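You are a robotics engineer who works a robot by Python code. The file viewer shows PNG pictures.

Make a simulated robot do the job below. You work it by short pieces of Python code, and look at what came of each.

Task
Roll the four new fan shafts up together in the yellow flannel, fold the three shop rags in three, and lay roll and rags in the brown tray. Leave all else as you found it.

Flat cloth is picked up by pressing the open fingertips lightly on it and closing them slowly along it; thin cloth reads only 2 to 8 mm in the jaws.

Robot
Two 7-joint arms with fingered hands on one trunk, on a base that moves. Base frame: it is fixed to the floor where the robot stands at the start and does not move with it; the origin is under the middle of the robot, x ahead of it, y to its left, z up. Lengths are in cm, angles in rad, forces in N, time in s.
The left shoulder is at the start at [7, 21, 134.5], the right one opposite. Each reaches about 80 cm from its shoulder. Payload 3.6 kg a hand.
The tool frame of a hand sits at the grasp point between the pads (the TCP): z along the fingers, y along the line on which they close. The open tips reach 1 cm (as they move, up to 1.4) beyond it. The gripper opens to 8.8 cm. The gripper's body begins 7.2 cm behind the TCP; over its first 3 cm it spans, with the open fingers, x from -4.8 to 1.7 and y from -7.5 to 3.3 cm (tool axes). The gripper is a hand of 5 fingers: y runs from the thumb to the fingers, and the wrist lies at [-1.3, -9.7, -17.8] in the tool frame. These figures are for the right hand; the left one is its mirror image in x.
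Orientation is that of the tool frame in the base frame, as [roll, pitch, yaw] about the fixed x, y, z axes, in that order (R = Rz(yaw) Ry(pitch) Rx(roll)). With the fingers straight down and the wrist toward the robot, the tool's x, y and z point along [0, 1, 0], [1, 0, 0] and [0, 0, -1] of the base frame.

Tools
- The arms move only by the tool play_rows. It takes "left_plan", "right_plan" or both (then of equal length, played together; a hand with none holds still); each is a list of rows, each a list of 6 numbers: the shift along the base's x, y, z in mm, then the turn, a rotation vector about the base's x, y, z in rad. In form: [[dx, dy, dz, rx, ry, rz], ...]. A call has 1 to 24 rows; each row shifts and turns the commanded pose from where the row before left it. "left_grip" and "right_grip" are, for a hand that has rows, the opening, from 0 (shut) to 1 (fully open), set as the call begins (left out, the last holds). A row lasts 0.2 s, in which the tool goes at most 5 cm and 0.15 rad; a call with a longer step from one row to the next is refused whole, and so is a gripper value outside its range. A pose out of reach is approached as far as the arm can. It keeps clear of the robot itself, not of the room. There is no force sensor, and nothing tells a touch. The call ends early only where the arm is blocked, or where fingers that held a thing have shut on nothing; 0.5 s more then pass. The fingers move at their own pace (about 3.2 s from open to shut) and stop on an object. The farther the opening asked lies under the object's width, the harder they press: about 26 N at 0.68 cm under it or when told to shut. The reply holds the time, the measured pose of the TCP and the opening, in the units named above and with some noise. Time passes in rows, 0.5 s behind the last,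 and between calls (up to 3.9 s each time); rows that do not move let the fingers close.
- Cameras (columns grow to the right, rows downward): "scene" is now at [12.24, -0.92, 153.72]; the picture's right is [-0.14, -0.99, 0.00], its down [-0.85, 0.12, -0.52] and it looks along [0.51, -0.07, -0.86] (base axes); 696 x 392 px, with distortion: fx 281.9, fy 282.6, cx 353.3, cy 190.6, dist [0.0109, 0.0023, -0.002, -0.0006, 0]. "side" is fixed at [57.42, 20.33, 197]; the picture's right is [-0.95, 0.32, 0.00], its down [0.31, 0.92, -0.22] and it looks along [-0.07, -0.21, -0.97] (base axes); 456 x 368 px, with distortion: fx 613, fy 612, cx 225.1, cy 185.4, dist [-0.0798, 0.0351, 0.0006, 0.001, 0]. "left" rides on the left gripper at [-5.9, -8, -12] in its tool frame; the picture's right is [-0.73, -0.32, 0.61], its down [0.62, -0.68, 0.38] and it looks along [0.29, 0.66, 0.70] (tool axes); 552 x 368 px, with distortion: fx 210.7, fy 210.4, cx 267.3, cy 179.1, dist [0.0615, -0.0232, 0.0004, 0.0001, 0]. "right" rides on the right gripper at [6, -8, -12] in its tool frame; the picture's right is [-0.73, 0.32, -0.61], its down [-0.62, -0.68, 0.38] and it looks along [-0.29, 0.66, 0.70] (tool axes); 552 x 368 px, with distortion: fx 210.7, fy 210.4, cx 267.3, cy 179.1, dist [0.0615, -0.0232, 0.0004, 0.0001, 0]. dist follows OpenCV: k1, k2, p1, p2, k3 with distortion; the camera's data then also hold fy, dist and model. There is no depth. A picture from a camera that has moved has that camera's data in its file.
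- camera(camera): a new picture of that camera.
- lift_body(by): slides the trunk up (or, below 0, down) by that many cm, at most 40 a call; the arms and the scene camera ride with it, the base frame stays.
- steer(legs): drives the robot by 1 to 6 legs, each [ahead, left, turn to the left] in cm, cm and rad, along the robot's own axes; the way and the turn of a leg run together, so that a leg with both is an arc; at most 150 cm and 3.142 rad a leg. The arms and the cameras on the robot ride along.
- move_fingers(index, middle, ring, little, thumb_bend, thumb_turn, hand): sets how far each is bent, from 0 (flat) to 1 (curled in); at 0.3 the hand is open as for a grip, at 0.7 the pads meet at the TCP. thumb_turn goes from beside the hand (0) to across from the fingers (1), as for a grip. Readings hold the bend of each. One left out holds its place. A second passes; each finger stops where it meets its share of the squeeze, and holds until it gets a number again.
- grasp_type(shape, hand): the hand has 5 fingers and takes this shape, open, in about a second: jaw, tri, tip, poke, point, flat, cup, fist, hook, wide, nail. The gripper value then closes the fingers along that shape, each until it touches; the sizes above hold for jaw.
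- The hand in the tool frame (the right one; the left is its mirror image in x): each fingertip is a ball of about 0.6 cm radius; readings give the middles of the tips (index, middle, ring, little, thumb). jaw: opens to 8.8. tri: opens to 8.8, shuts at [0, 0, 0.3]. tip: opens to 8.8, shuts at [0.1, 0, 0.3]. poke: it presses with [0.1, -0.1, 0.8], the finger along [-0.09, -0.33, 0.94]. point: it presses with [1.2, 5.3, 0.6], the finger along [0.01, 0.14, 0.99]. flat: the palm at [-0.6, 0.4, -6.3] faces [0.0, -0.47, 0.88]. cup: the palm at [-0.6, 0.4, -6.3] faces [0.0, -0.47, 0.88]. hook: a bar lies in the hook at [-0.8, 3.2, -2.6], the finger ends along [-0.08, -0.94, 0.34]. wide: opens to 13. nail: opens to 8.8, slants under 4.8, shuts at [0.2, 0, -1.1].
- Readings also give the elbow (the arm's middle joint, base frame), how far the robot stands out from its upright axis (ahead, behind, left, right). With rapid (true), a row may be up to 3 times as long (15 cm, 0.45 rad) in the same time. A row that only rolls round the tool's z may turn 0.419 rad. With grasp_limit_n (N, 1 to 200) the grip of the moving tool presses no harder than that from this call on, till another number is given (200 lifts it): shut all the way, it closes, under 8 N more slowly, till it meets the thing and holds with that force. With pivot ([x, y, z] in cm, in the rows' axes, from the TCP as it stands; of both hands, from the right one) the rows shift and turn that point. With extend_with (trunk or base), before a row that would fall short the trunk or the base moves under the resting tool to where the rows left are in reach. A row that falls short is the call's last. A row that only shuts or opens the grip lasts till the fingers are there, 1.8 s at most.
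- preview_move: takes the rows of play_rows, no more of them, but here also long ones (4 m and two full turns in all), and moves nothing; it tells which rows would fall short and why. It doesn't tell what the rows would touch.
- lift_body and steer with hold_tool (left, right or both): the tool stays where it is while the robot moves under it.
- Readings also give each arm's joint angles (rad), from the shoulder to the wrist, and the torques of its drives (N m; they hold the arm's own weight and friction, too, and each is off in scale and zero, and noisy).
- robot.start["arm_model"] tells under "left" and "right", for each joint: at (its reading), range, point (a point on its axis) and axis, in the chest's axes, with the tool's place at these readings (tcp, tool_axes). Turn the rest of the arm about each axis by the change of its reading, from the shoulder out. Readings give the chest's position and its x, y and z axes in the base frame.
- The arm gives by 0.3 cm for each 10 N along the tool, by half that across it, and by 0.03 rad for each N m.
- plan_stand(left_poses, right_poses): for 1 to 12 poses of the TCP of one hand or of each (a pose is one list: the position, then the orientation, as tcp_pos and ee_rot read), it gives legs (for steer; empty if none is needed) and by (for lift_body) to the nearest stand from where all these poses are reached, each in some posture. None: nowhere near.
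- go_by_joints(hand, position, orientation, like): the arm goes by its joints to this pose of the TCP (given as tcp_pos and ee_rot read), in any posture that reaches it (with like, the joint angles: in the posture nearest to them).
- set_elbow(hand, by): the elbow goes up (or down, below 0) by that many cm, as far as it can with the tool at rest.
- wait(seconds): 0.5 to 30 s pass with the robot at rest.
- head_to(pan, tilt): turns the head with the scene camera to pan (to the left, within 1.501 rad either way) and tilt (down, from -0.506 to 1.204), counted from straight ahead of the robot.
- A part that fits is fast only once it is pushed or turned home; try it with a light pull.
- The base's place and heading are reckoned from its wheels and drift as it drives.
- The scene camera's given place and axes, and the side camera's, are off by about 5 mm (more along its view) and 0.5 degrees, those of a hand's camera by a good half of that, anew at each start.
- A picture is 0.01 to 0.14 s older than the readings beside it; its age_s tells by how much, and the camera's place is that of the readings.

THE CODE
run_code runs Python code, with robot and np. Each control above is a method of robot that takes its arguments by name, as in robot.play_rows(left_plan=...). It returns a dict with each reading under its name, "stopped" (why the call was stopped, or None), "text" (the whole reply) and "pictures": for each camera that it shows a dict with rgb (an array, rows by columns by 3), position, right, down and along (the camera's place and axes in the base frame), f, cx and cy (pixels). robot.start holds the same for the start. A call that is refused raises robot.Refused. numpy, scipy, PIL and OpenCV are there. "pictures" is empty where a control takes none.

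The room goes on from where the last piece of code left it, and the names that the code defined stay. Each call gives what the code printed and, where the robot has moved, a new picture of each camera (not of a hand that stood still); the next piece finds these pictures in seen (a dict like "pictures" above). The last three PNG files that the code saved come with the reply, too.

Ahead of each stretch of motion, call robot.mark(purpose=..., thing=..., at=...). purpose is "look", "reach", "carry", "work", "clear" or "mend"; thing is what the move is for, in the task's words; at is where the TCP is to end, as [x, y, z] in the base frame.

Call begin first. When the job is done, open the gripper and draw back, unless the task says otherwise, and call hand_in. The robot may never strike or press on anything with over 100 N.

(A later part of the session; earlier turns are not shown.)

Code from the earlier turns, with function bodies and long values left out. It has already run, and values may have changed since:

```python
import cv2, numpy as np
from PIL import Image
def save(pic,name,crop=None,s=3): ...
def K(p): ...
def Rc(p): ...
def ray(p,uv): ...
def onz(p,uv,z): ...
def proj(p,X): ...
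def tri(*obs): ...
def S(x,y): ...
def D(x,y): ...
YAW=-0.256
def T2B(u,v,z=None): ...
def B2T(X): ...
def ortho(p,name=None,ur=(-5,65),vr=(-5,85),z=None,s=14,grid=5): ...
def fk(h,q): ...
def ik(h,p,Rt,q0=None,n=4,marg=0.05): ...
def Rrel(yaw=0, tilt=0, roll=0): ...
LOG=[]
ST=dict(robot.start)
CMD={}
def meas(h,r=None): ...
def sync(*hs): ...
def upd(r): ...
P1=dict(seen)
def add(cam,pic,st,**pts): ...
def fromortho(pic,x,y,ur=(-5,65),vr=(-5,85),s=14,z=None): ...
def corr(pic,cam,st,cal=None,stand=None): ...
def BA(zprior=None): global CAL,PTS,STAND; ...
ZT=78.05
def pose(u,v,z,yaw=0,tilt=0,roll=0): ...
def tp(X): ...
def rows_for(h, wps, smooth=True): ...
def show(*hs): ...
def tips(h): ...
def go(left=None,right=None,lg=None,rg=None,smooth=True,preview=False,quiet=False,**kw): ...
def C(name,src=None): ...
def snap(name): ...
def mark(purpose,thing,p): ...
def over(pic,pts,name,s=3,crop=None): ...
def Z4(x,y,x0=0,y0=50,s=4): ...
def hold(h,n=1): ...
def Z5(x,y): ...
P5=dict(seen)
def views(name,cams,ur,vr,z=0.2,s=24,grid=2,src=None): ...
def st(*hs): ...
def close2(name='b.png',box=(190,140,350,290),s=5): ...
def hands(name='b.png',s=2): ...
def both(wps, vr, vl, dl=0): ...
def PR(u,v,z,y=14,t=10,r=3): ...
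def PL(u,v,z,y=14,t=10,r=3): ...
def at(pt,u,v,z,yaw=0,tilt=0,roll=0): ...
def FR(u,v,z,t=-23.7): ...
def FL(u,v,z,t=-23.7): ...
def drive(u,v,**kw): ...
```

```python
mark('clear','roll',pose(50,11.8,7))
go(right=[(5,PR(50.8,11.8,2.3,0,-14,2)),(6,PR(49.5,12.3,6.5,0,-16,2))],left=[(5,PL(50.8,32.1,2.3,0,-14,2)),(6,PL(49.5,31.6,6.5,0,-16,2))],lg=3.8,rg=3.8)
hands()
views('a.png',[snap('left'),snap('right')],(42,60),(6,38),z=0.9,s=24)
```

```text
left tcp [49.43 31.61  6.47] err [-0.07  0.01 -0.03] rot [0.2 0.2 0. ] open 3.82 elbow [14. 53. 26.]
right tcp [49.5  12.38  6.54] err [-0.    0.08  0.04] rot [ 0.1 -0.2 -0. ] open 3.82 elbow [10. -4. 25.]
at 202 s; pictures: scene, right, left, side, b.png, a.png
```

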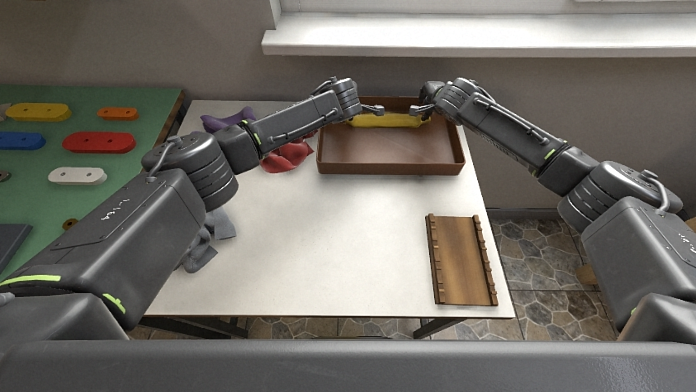

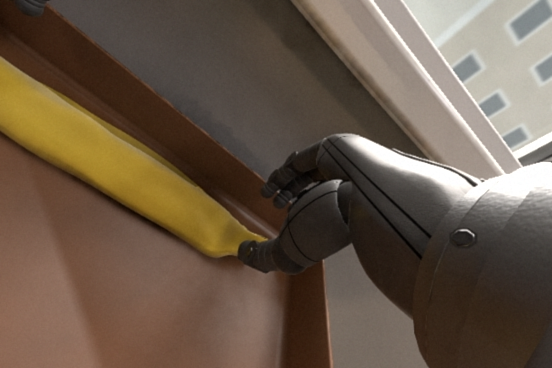

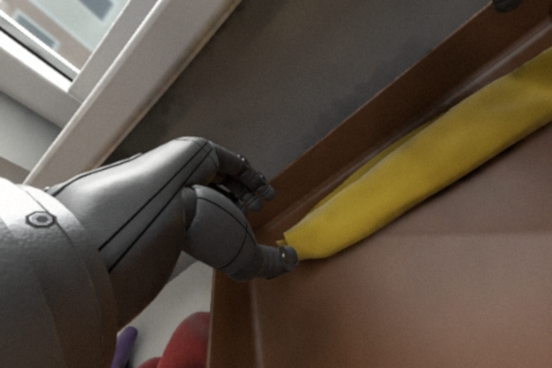

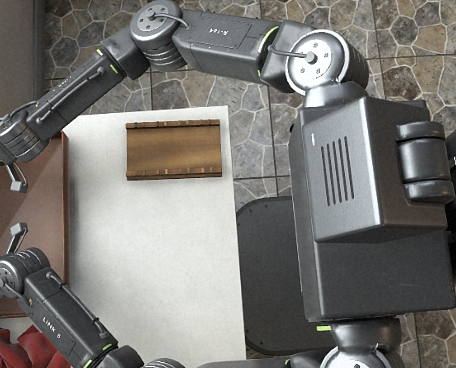

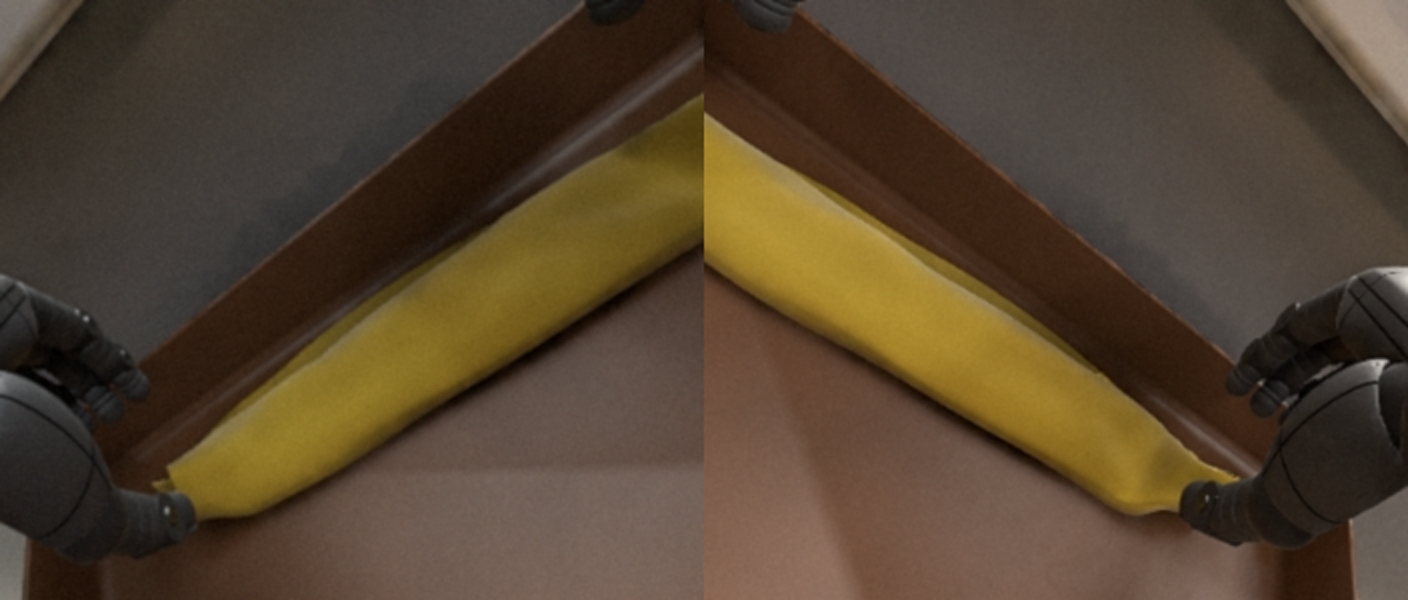

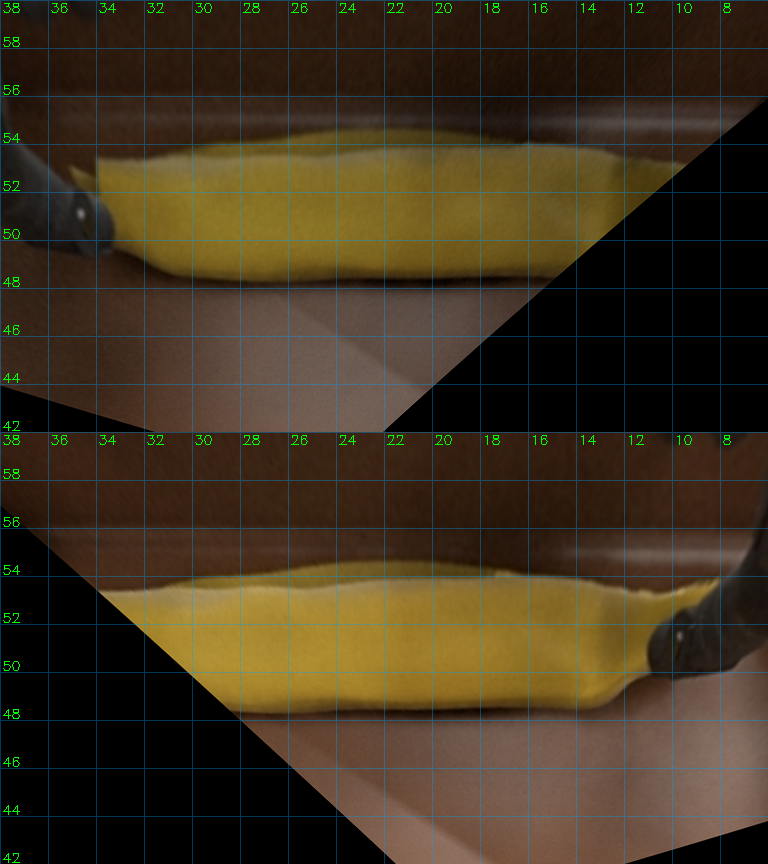

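```python
mark('work','roll',pose(53.3,15.3,2.3))
go(right=[(5,PR(49.5,15.2,4.4,7,-13,2)),(4,PR(49.6,15.3,2.6,7,-12,2))],left=[(5,PL(49.5,29.0,4.4,7,-13,2)),(4,PL(49.6,28.9,2.6,7,-12,2))],lg=0.3,rg=0.3)
st()
go(right=[(2,PR(49.7,15.3,2.3,7,-12,2))],left=[(2,PL(49.7,28.9,2.3,7,-12,2))])
st();hands()
```

```text
left tcp [49.55 28.91  2.63] err [-0.05  0.01  0.03] rot [ 0.1 -0.1 -0. ] open 0.32 elbow [14. 50. 25.]
right tcp [49.52 15.36  2.6 ] err [-0.08  0.06  0.  ] rot [ 0.3 -0.3  0. ] open 0.29 elbow [11. -1. 24.]
left tips [[50.35, 28.37, 2.48], [50.54, 29.68, 2.51], [50.58, 31.06, 2.73], [50.8, 32.46, 3.73], [48.85, 28.98, 2.26]] tq [13.69, -1.8, 3.57, 2.0, -0.37, 0.36, 0.04]
right tips [[50.24, 16.0, 2.43], [50.35, 14.58, 2.42], [50.66, 13.15, 2.64], [50.66, 11.87, 3.64], [48.74, 15.23, 2.13]] tq [14.2, 0.54, 5.63, 2.47, -0.1, 0.47, -0.02]
left tcp [49.61 28.94  2.45] err [-0.09  0.04  0.15] rot [ 0.1 -0.1 -0. ] open 0.32 elbow [14. 49. 25.]
right tcp [49.63 15.41  2.42] err [-0.07  0.11  0.12] rot [ 0.3 -0.3  0.1] open 0.32 elbow [11. -1. 24.]
left tips [[50.41, 28.4, 2.3], [50.46, 29.73, 2.2], [50.64, 31.09, 2.55], [50.85, 32.49, 3.55], [48.9, 29.01, 2.08]] tq [13.46, -2.63, 2.78, 1.34, -0.14, 0.3, -0.03]
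right tips [[50.34, 16.04, 2.25], [50.45, 14.63, 2.24], [50.77, 13.19, 2.46], [50.77, 11.91, 3.46], [48.84, 15.27, 1.95]] tq [12.72, 1.48, 5.48, 2.54, -0.12, 0.27, 0.04]
at 205 s; pictures: scene, right, left, side, b.png
```

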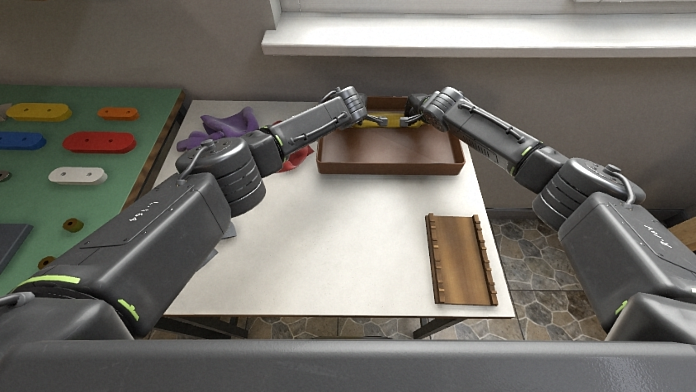

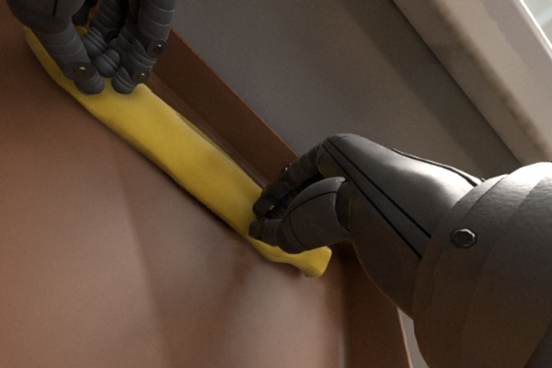

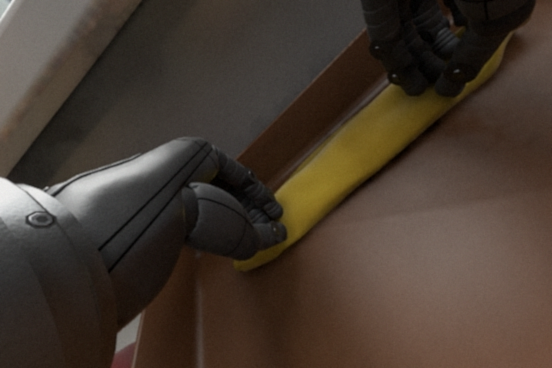

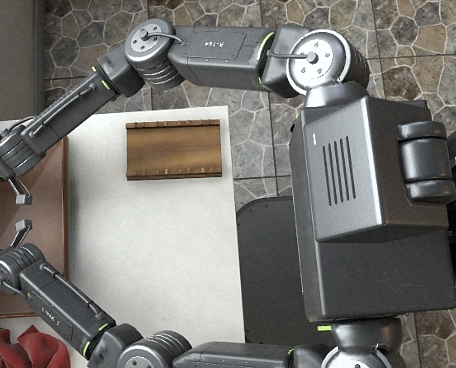

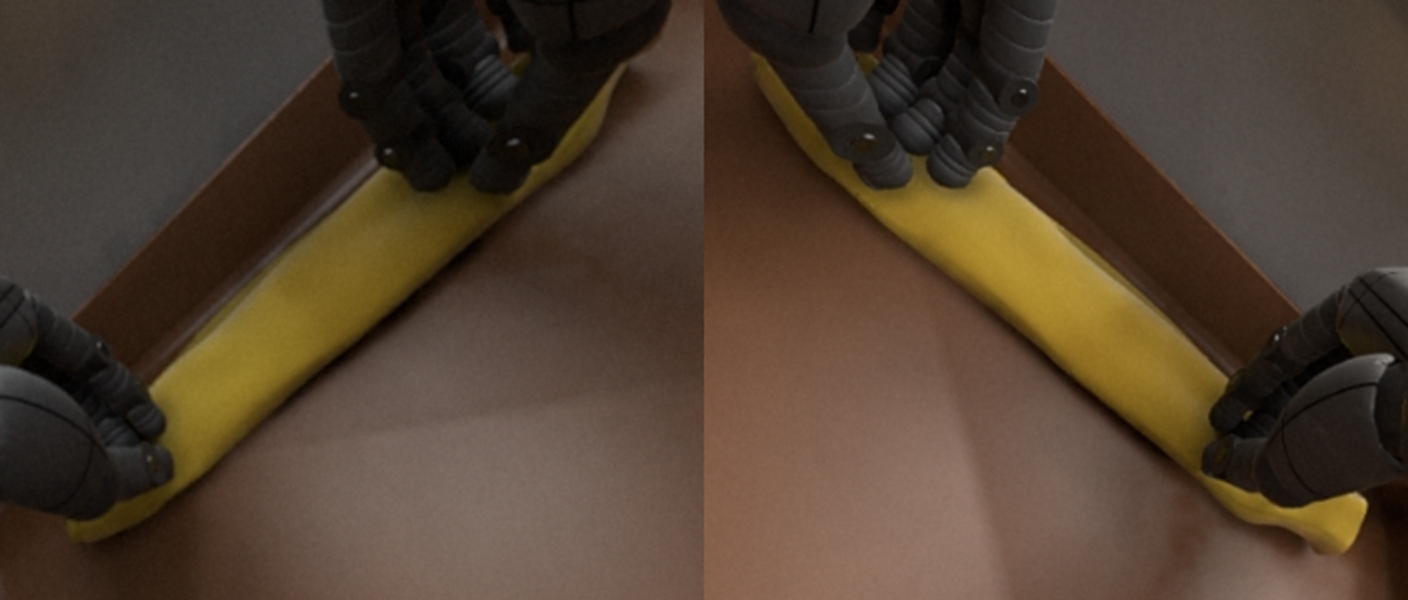

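```python
go(right=[(8,PR(53.0,15.3,2.25,7,-19,2))],left=[(8,PL(53.0,28.9,2.25,7,-19,2))])
mark('clear','roll',pose(47,14,8))
go(right=[(3,PR(52.3,15.2,4.8,7,-19,2)),(5,PR(47,14,8.5,4,-15,2))],left=[(3,PL(52.3,29,4.8,7,-19,2)),(5,PL(47,30.5,8.5,4,-15,2))])
hands()
views('a.png',[snap('left'),snap('right')],(42,60),(6,38),z=0.9,s=24)
```

```text
left tcp [52.92 28.94  2.35] err [-0.08  0.04  0.1 ] rot [-0.  -0.1 -0.1] open 0.61 elbow [13. 44. 26.]
right tcp [52.93 15.37  2.42] err [-0.07  0.07  0.17] rot [ 0.1 -0.2  0.2] open 0.29 elbow [12.  1. 24.]
left tcp [46.85 30.57  8.55] err [-0.15  0.07  0.05] rot [-0.1  0.  -0.1] open 0.36 elbow [14. 56. 27.]
right tcp [46.96 14.08  8.53] err [-0.04  0.08  0.03] rot [-0.3 -0.2  0. ] open 0.29 elbow [ 9. -6. 25.]
at 210 s; pictures: scene, right, left, side, b.png, a.png
```

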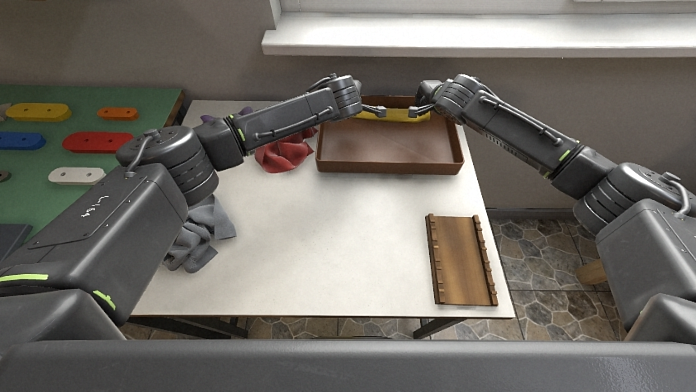

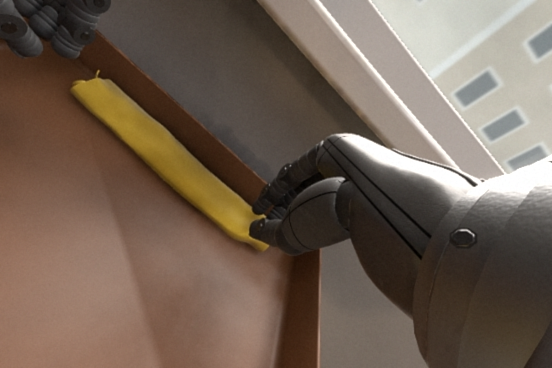

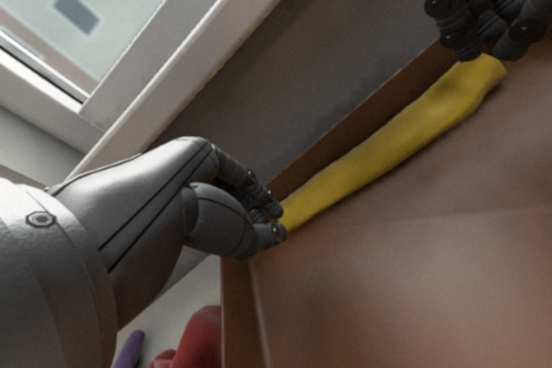

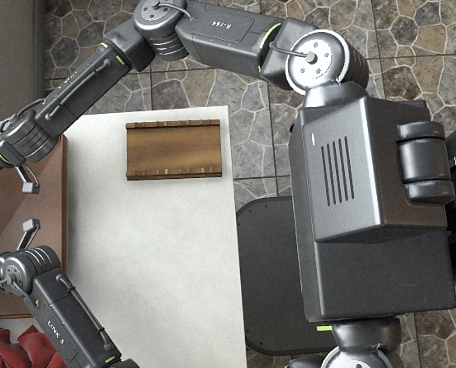

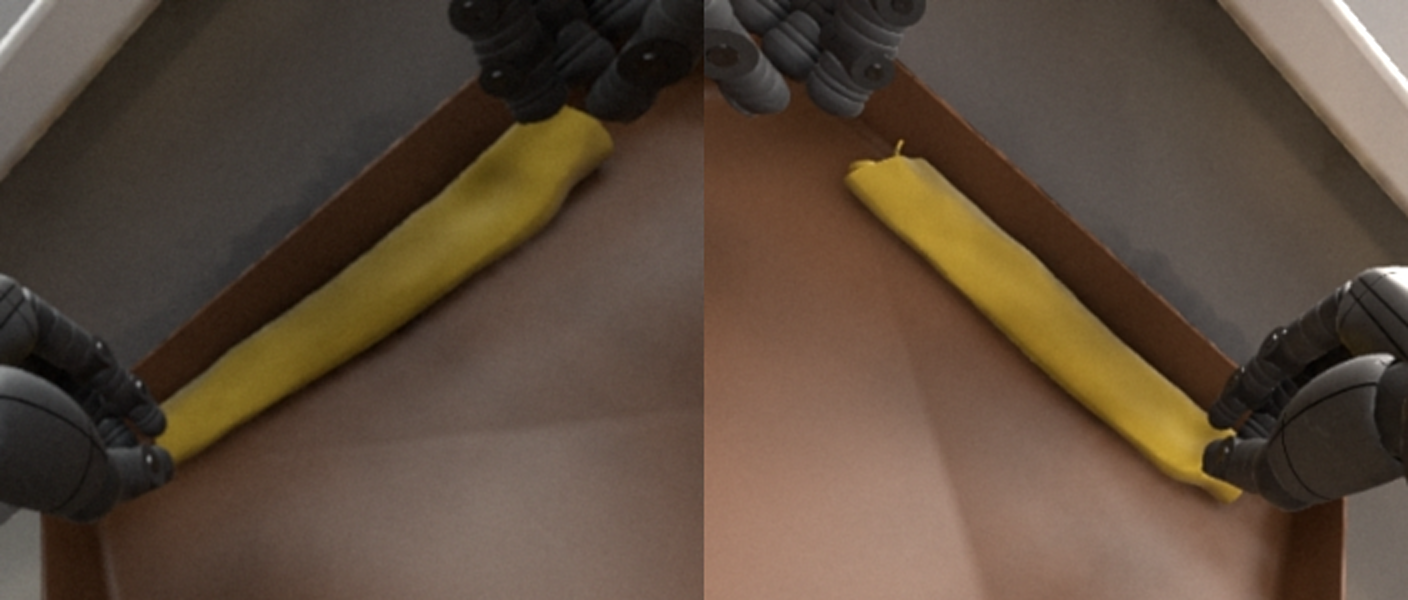

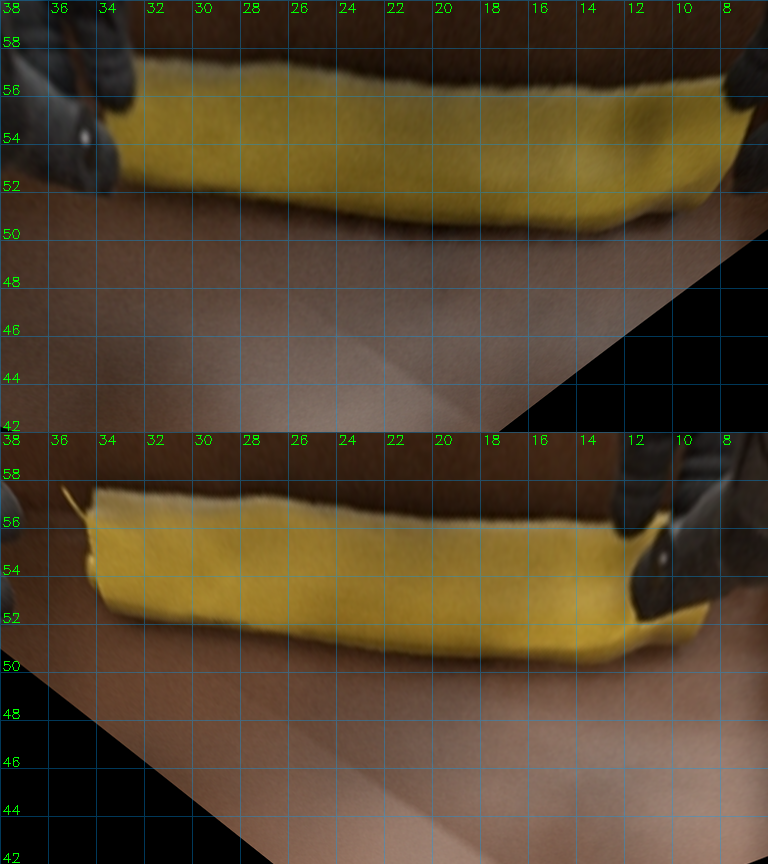

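```python
mark('reach','grey shop rag',pose(16,57,3))
go(left=[(6,PL(33,42,12,0,-8,0)),(8,PL(15,54,13,0,-5,0))],right=[(6,PR(33,20,12,4,-10,0)),(8,PR(16,34,13,0,-10,0))],lg=4.5,rg=5)
G0={k:snap(k) for k in ('scene','left','right')}
save(G0['left'],'a.png',None,2.5);save(G0['scene'],'b.png',(120,80,340,300),5)
```

```text
left tcp [19.96 51.01 12.83] err [ 4.96 -2.99 -0.17] rot [-0.  -0.4 -0. ] open 4.39 elbow [-1. 80. 33.]
right tcp [18.53 31.55 12.97] err [ 2.53 -2.45 -0.03] rot [-0.1 -0.2  0.9] open 4.79 elbow [15. 10. 48.]
at 214 s; pictures: scene, right, left, side, a.png, b.png
```

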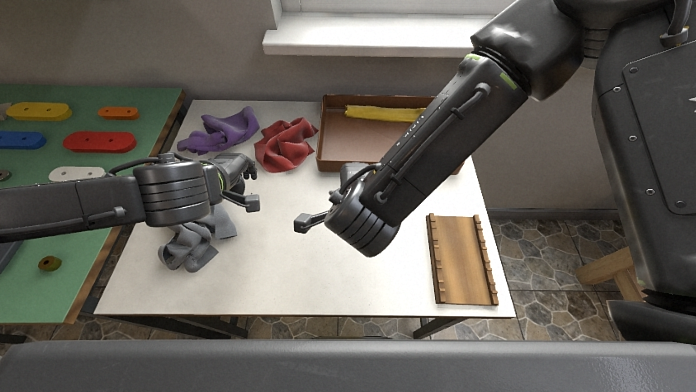

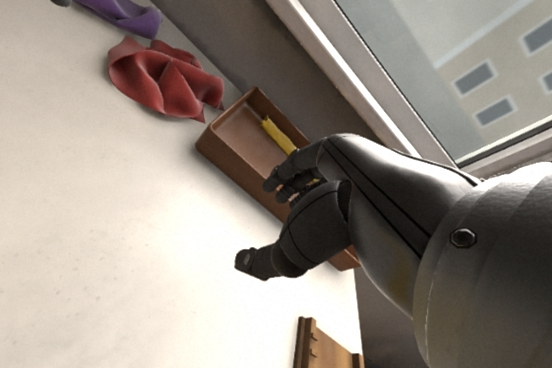

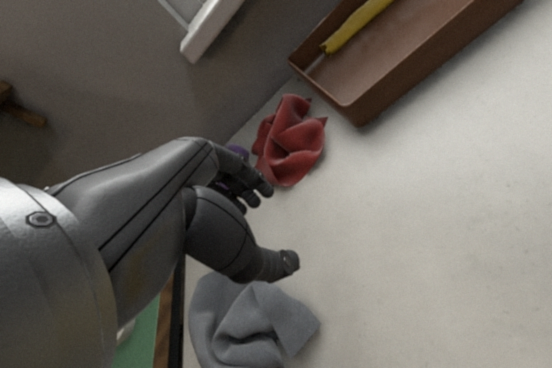

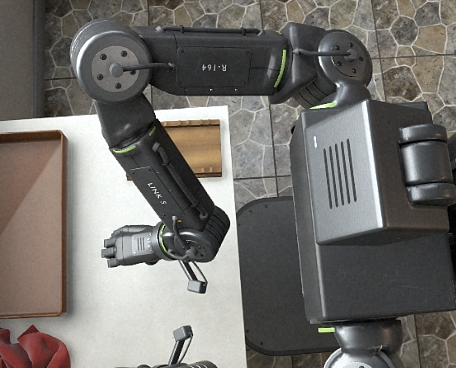

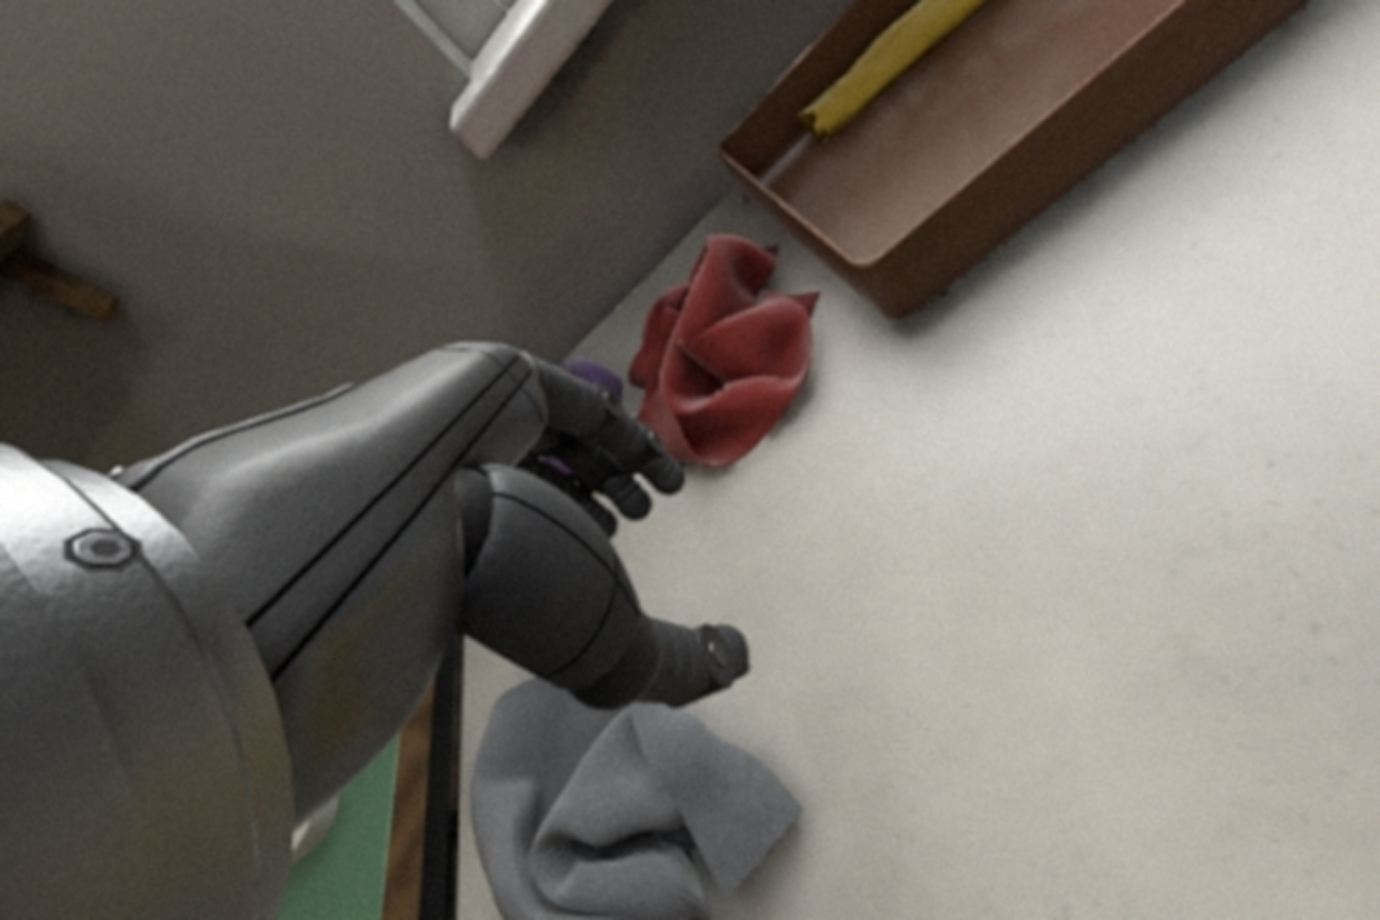

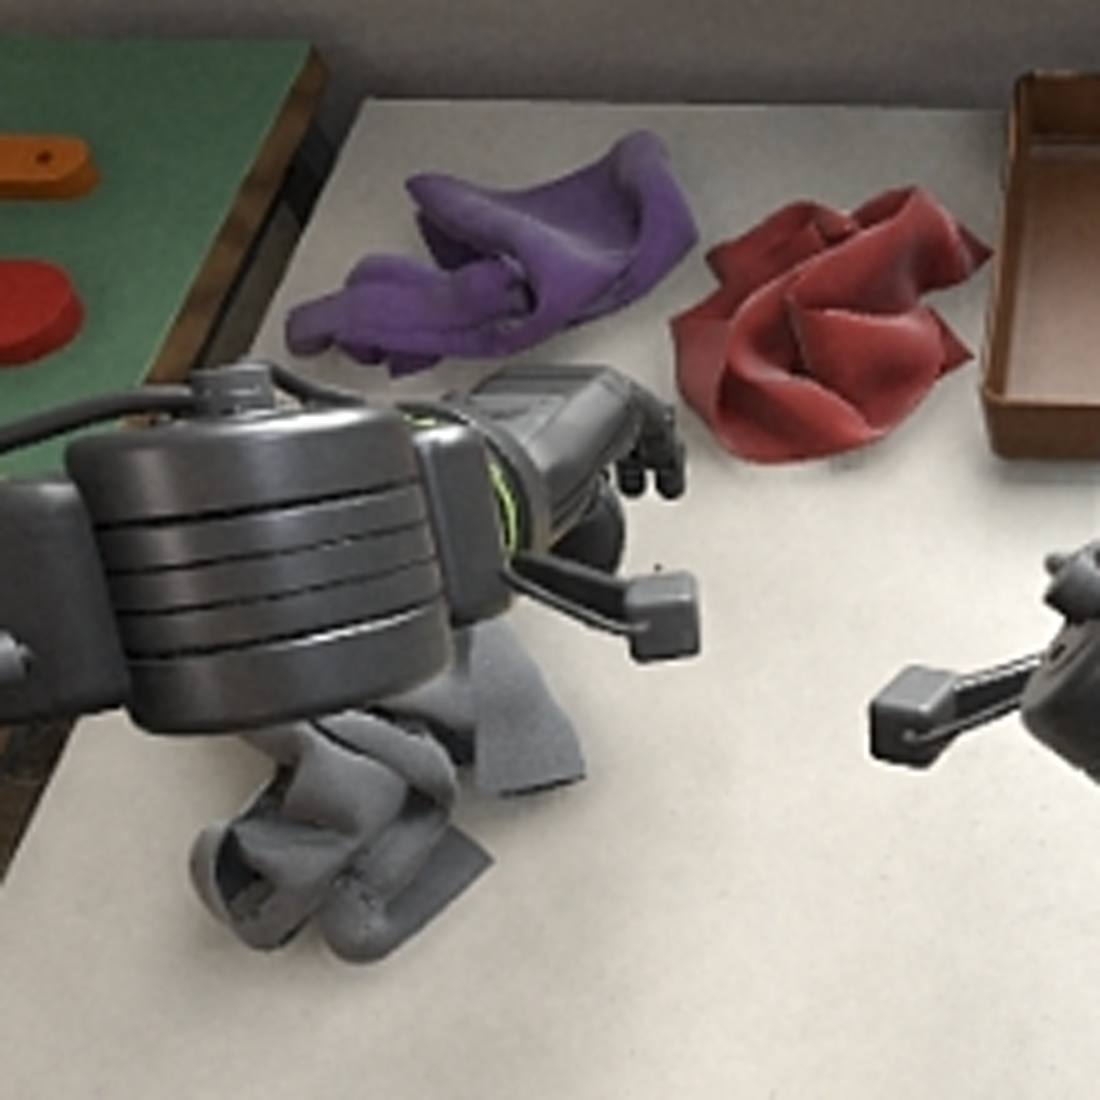

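```python
print(LOG[-1]['text'][:2500]);sync()
def crop(p,box,s): return cv2.resize(np.ascontiguousarray(p['rgb'][box[1]:box[3],box[0]:box[2]]),None,fx=s,fy=s,interpolation=cv2.INTER_CUBIC)
def hcat(ims):
    H=max(i.shape[0] for i in ims);return np.hstack([np.pad(i,((0,H-i.shape[0]),(0,0),(0,0))) for i in ims])
Image.fromarray(hcat([crop(P5['scene'],(215,190,295,280),9),crop(G0['scene'],(145,195,245,285),9)])).save('a.png')
```

```text
time_s: 213.6
left_tcp_pos: [75.12, 23.29, 90.88]
left_ee_rot: [3.047, 0.0, 1.314]
left_opening: 4.39
left_shape: jaw
left_bend: [0.5, 0.5, 0.5, 0.49, 0.51, 1.0]
left_fingertips: [[-0.51, 2.86, 0.3], [1.02, 2.82, 0.31], [2.31, 2.92, 0.04], [3.56, 3.14, -1.0], [-0.05, -2.87, 0.22]]
left_joint angles: [1.194, 1.201, -1.564, 2.515, 0.473, -1.342, 1.45]
left_joint torques: [6.47, 1.32, 4.34, 0.86, -0.56, 0.02, 0.06]
left_elbow: [61.9, 56.3, 111.4]
left hand out of reach, approached as far as the arm can: row 12 (row 12: joint 4 at its end (1 is at the shoulder); short by 2.7 cm and 0.0 rad)
right_tcp_pos: [68.82, 4.83, 91.02]
right_ee_rot: [2.964, 0.002, 1.33]
right_opening: 4.79
right_shape: jaw
right_bend: [0.47, 0.47, 0.47, 0.47, 0.49, 1.0]
right_fingertips: [[0.59, 3.16, 0.29], [-0.95, 3.13, 0.22], [-2.36, 3.08, 0.01], [-3.53, 3.21, -0.98], [-0.09, -3.13, 0.29]]
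right_joint angles: [1.963, 0.056, -2.236, 2.306, 0.778, -1.417, 2.454]
right_joint torques: [9.51, 1.5, 4.8, -0.01, -0.36, -0.49, 0.03]
right_elbow: [60.2, -14.7, 126.5]
left joints allow a turn about the tool's z of: [4.363, 0.0]
right joints allow a turn about the tool's z of: [0.698, -5.061]
trunk travel left (down, up): [-70.1, 23.9]
robot x, y, heading: [30.26, 14.44, -0.256]
stands out: [46.0, 27.0, 55.0, 28.0]
chest position: [30.72, 14.31, 116.42]
chest axes: [[0.9677, -0.2519, -0.0023], [0.2519, 0.9677, -0.0011], [0.0025, 0.0005, 1.0]]
head pan, tilt: [0.002, 1.0]
at 214 s; pictures: a.png
```

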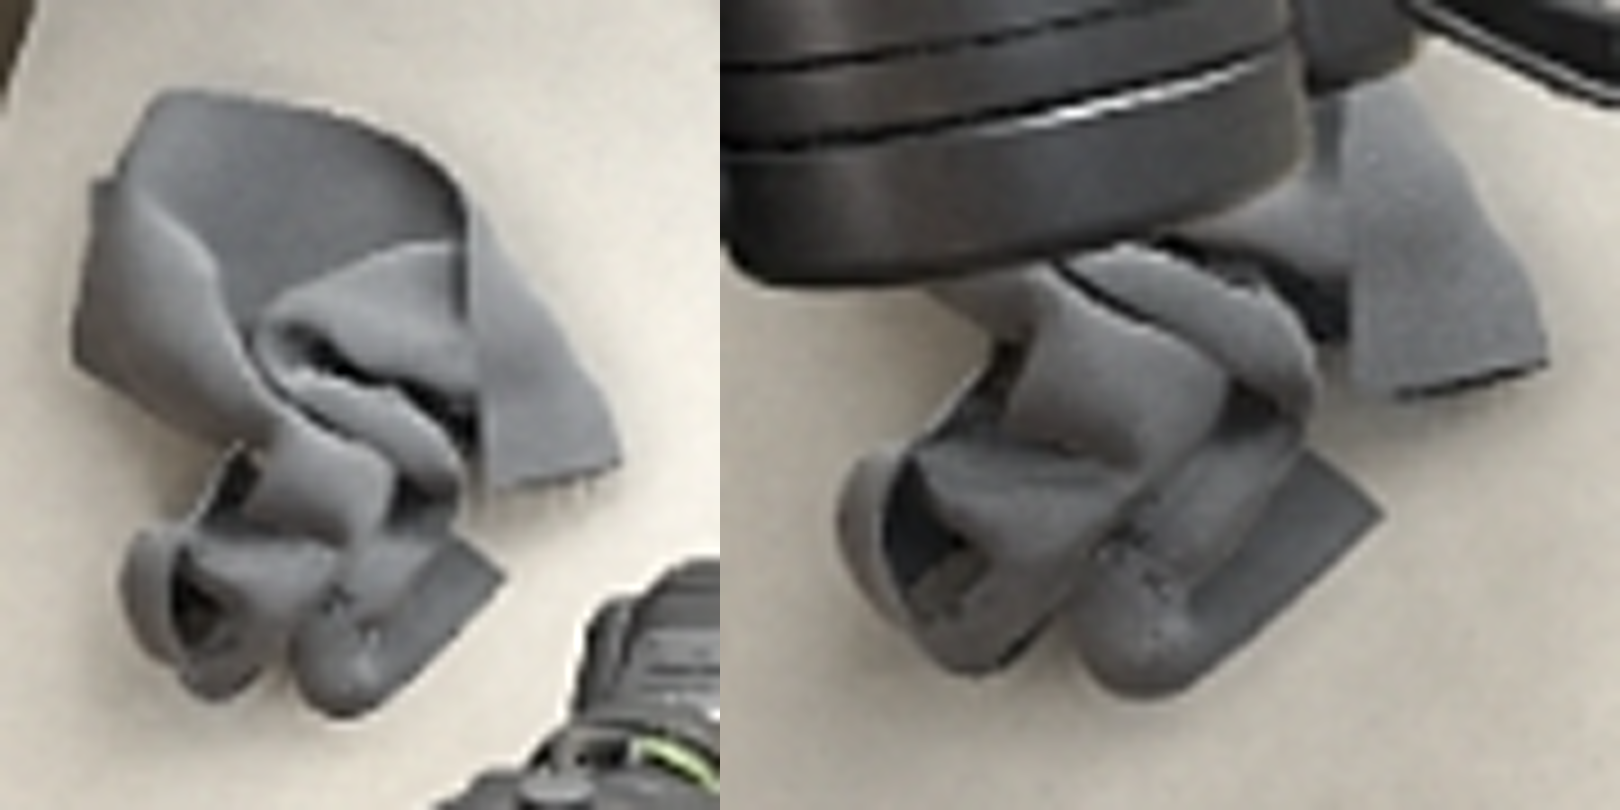

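```python
def Zc(x,y,x0,y0,s): return (x0+(x+.5)/s-.5,y0+(y+.5)/s-.5)
p5s=corr(P5['scene'],'scene',1);p1l=corr(P1['left'],'left',1)
def T3(*o):
    X,e=tri(*o);print(tp(X),e);return tp(X)
T3((p5s,Zc(487,487,215,190,9)),(G0['scene'],Zc(635,397,145,195,9)),(G0['left'],Zc(730,892,0,0,2.5)),(p1l,D(1030,1043)))
T3((p5s,Zc(622,460,215,190,9)),(G0['scene'],Zc(828,362,145,195,9)),(G0['left'],Zc(802,810,0,0,2.5)),(p1l,D(1100,958)))
T3((p5s,Zc(507,575,215,190,9)),(G0['scene'],Zc(667,515,145,195,9)))
Image.fromarray(hcat([crop(P1['left'],(220,250,400,368),4),crop(G0['left'],(180,250,340,368),4)])).save('a.png')
```

```text
[14.62 60.25  1.68] [0.17, 0.08, 0.18, 0.08]
[15.92 56.42  0.8 ] [0.16, 0.11, 0.12, 0.09]
[12.9  60.19 -1.2 ] [0.04, 0.04]
at 214 s; pictures: a.png
```

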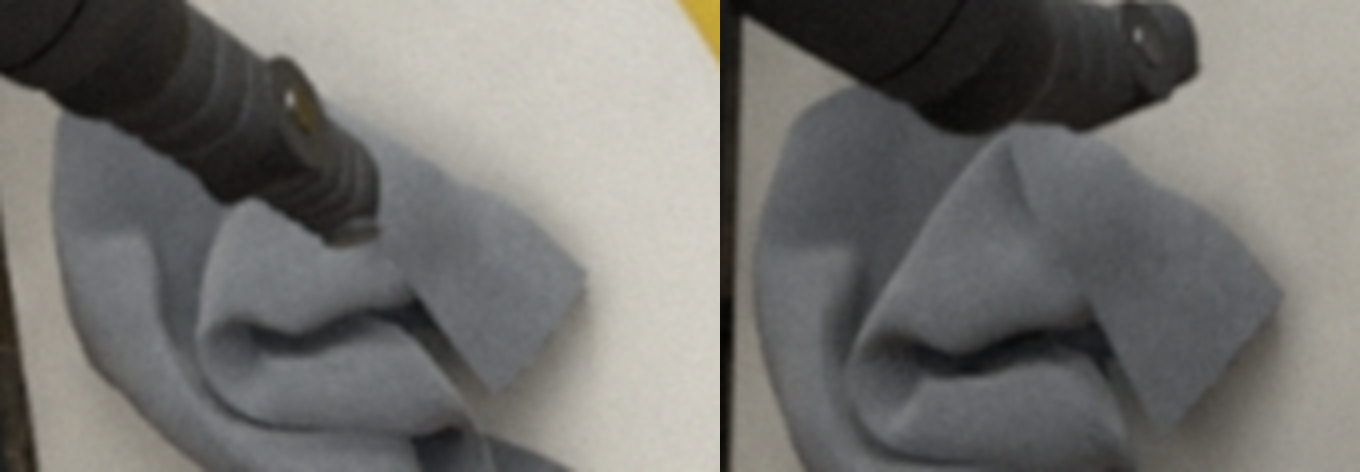

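```python
_go=go
def go(*a,**k):
    r=_go(*a,**k)
    if not k.get('preview'):
        bad=[l for l in r['text'].split('\n') if 'out of reach' in l or 'short' in l]
        if bad: print('SHORT:',bad);sync();raise RuntimeError('short')
    return r
mark('reach','grey shop rag',pose(16.2,59.5,2.2))
drive(-28,36);upd(robot.lift_body(by=4.5));sync();show()
go(left=[(8,PL(12.5,59.3,7,8,-30,0)),(3,PL(13.3,59.6,4.0,8,-35,0))],right=[(11,PR(22,24,17,15,-10,25))],lg=2.8)
st('left');print(ST['right_joint angles'],ST['left_joint angles'])
save(snap('left'),'a.png',(130,90,400,330),4)
```

```text
base [-27.52  36.07   0.  ] -0.255
left tcp [13.1  55.92 17.29] err [0. 0. 0.] rot [0. 0. 0.] open 4.39 elbow [-8. 85. 38.]
right tcp [11.69 36.5  17.43] err [0. 0. 0.] rot [0. 0. 0.] open 4.79 elbow [ 8. 15. 53.]
left tcp [13.27 59.48  4.08] err [-0.03 -0.12  0.08] rot [0.1 0.1 0. ] open 2.81 elbow [-13.  85.  32.]
right tcp [22.   23.89 17.08] err [-0.   -0.11  0.08] rot [-0.  -0.3 -0.2] open 4.79 elbow [-2. -9. 45.]
left tips [[14.94, 58.8, 5.0], [15.25, 60.11, 5.01], [15.28, 61.51, 5.3], [14.96, 62.83, 6.16], [11.81, 59.62, 2.68]] tq [4.54, 6.01, 3.28, 2.45, -0.55, -0.28, 0.0]
[1.784, 0.97, -2.253, 2.086, 0.365, -0.38, 1.829] [0.668, 1.197, -1.763, 2.121, -0.93, -1.047, 2.087]
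at 219 s; pictures: scene, right, left, side, a.png
```

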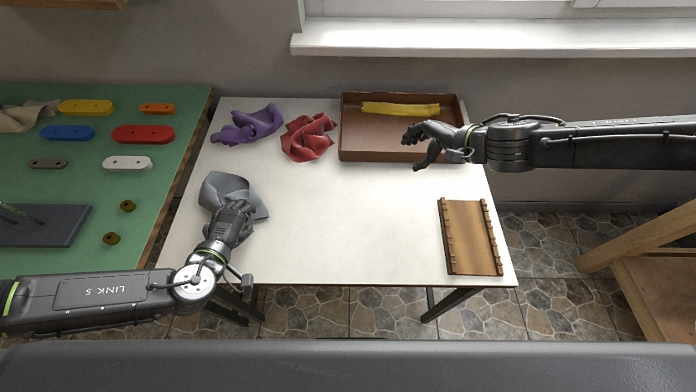

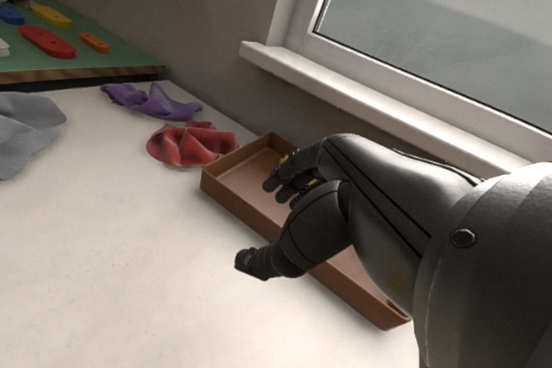

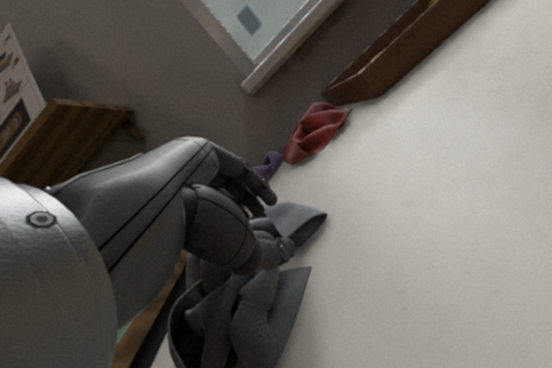

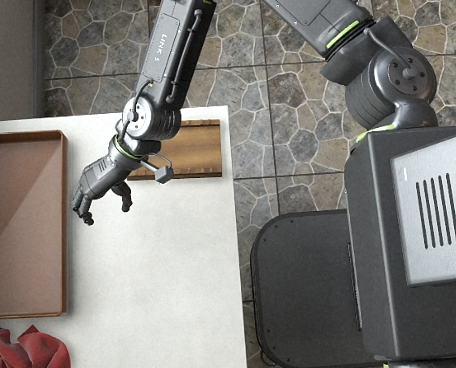

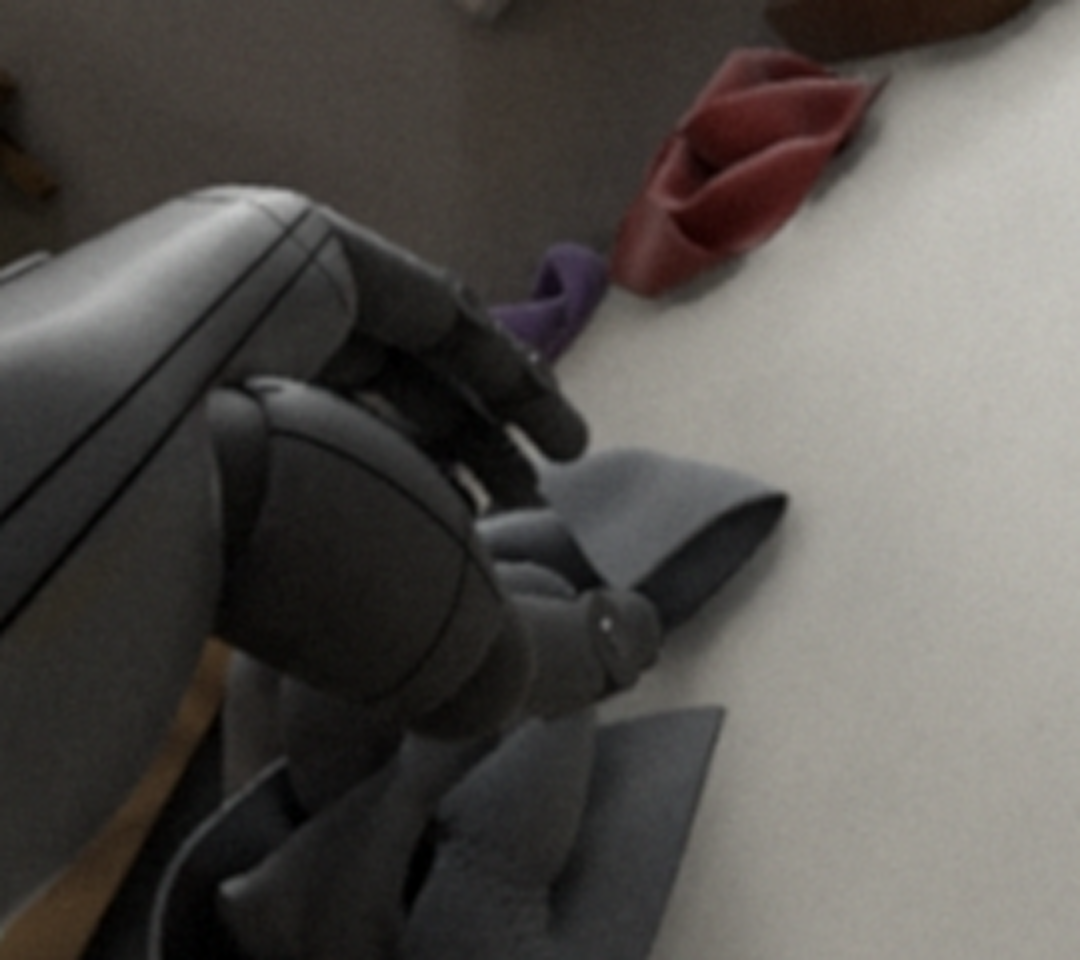

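```python
l_=C('left')
print(tp(onz(l_,Zc(788,497,130,90,4),ZT+.8)),tp(onz(l_,Zc(622,592,130,90,4),ZT+1.68)),tp(onz(l_,Zc(724,708,130,90,4),ZT+.15)))
T3((l_,Zc(622,592,130,90,4)),(G0['left'],Zc(730,892,0,0,2.5)))
go(left=[(4,PL(14.7,59.3,2.45,8,-35,0)),(4,PL(16.3,59.2,2.25,8,-35,0))])
st('left')
go(left=[(8,PL(16.3,59.2,2.2,8,-35,0))],lg=0,grasp_limit_n=7)
st('left')
save(snap('left'),'a.png',(160,120,380,320),4)
```

```text
[15.27 56.39  0.8 ] [15.   60.19  1.68] [12.24 59.55  0.15]
[14.52 59.99  1.88] [0.07, 0.07]
left tcp [16.28 59.12  2.28] err [-0.02 -0.08  0.03] rot [0.1 0.2 0. ] open 2.81 elbow [-11.  83.  30.]
left tips [[17.95, 58.44, 3.2], [18.26, 59.75, 3.21], [18.29, 61.15, 3.5], [17.97, 62.47, 4.36], [14.82, 59.26, 0.88]] tq [5.9, 4.69, 3.36, 2.13, -0.38, -0.21, 0.02]
left tcp [16.3  59.13  2.25] err [-0.   -0.07  0.05] rot [0.2 0.2 0.1] open 0.0 elbow [-11.  83.  30.]
left tips [[16.64, 58.49, 2.04], [16.92, 60.09, 1.96], [16.55, 61.42, 2.16], [16.14, 62.8, 3.17], [16.09, 59.35, 1.62]] tq [5.2, 4.65, 3.18, 2.42, -0.54, -0.33, -0.01]
at 225 s; pictures: scene, left, side, a.png
```

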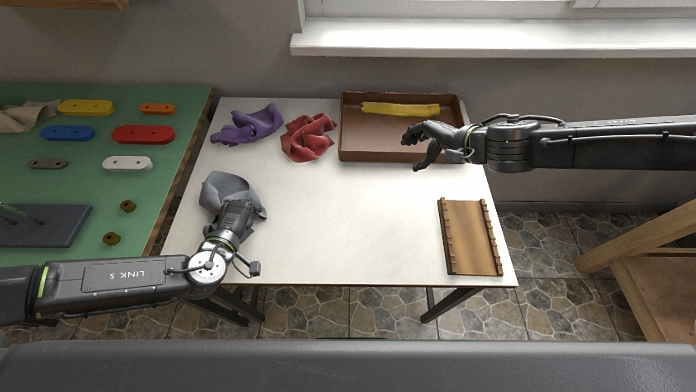

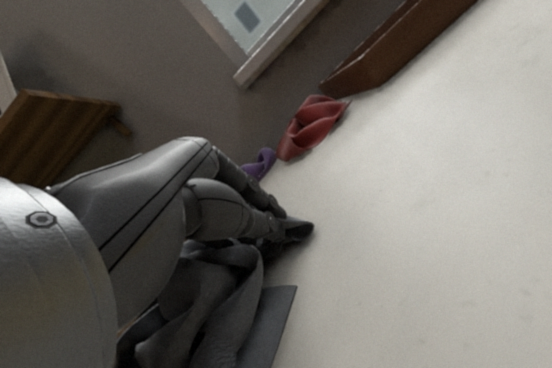

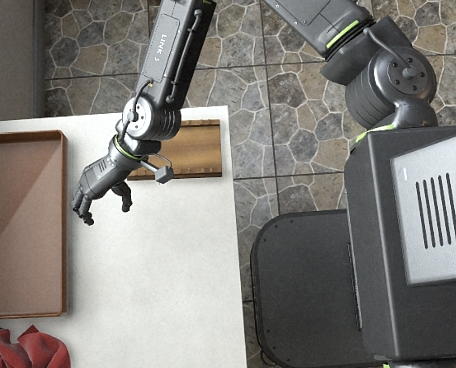

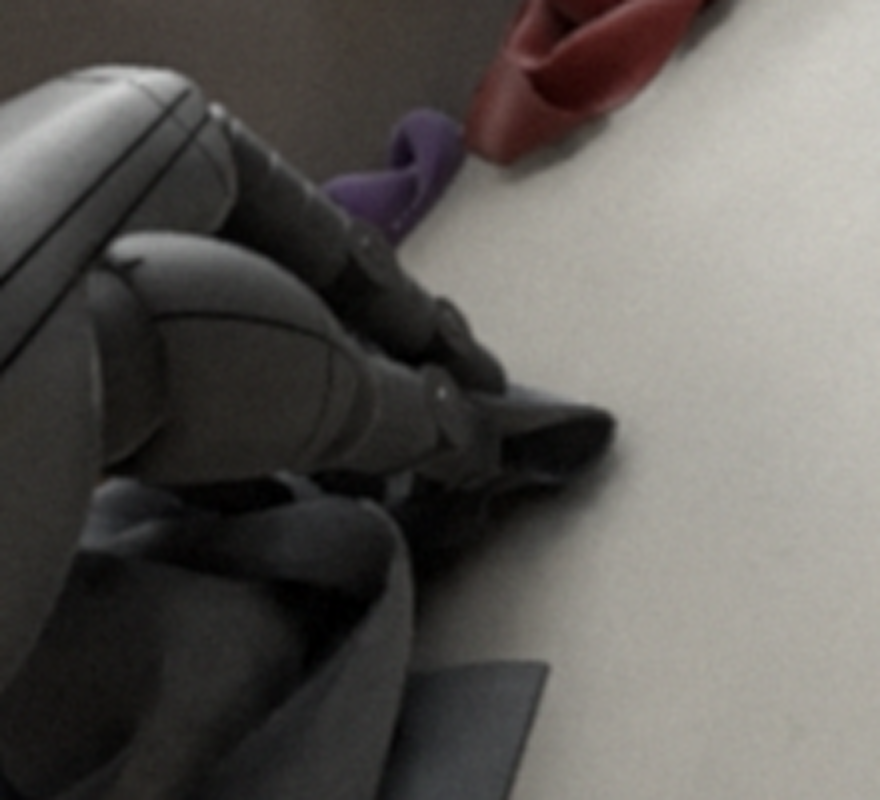

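```python
mark('work','grey shop rag',pose(27,44,42))
go(left=[(4,PL(16.8,59.0,5.0,8,-35,0)),(6,PL(19,57.5,15,12,-35,0))])
save(snap('left'),'a.png',(130,120,400,368),3)
```

```text
left tcp [18.96 57.44 15.06] err [-0.04 -0.06  0.06] rot [0.2 0.1 0.2] open 0.0 elbow [-12.  86.  36.]
at 228 s; pictures: scene, left, side, a.png
```

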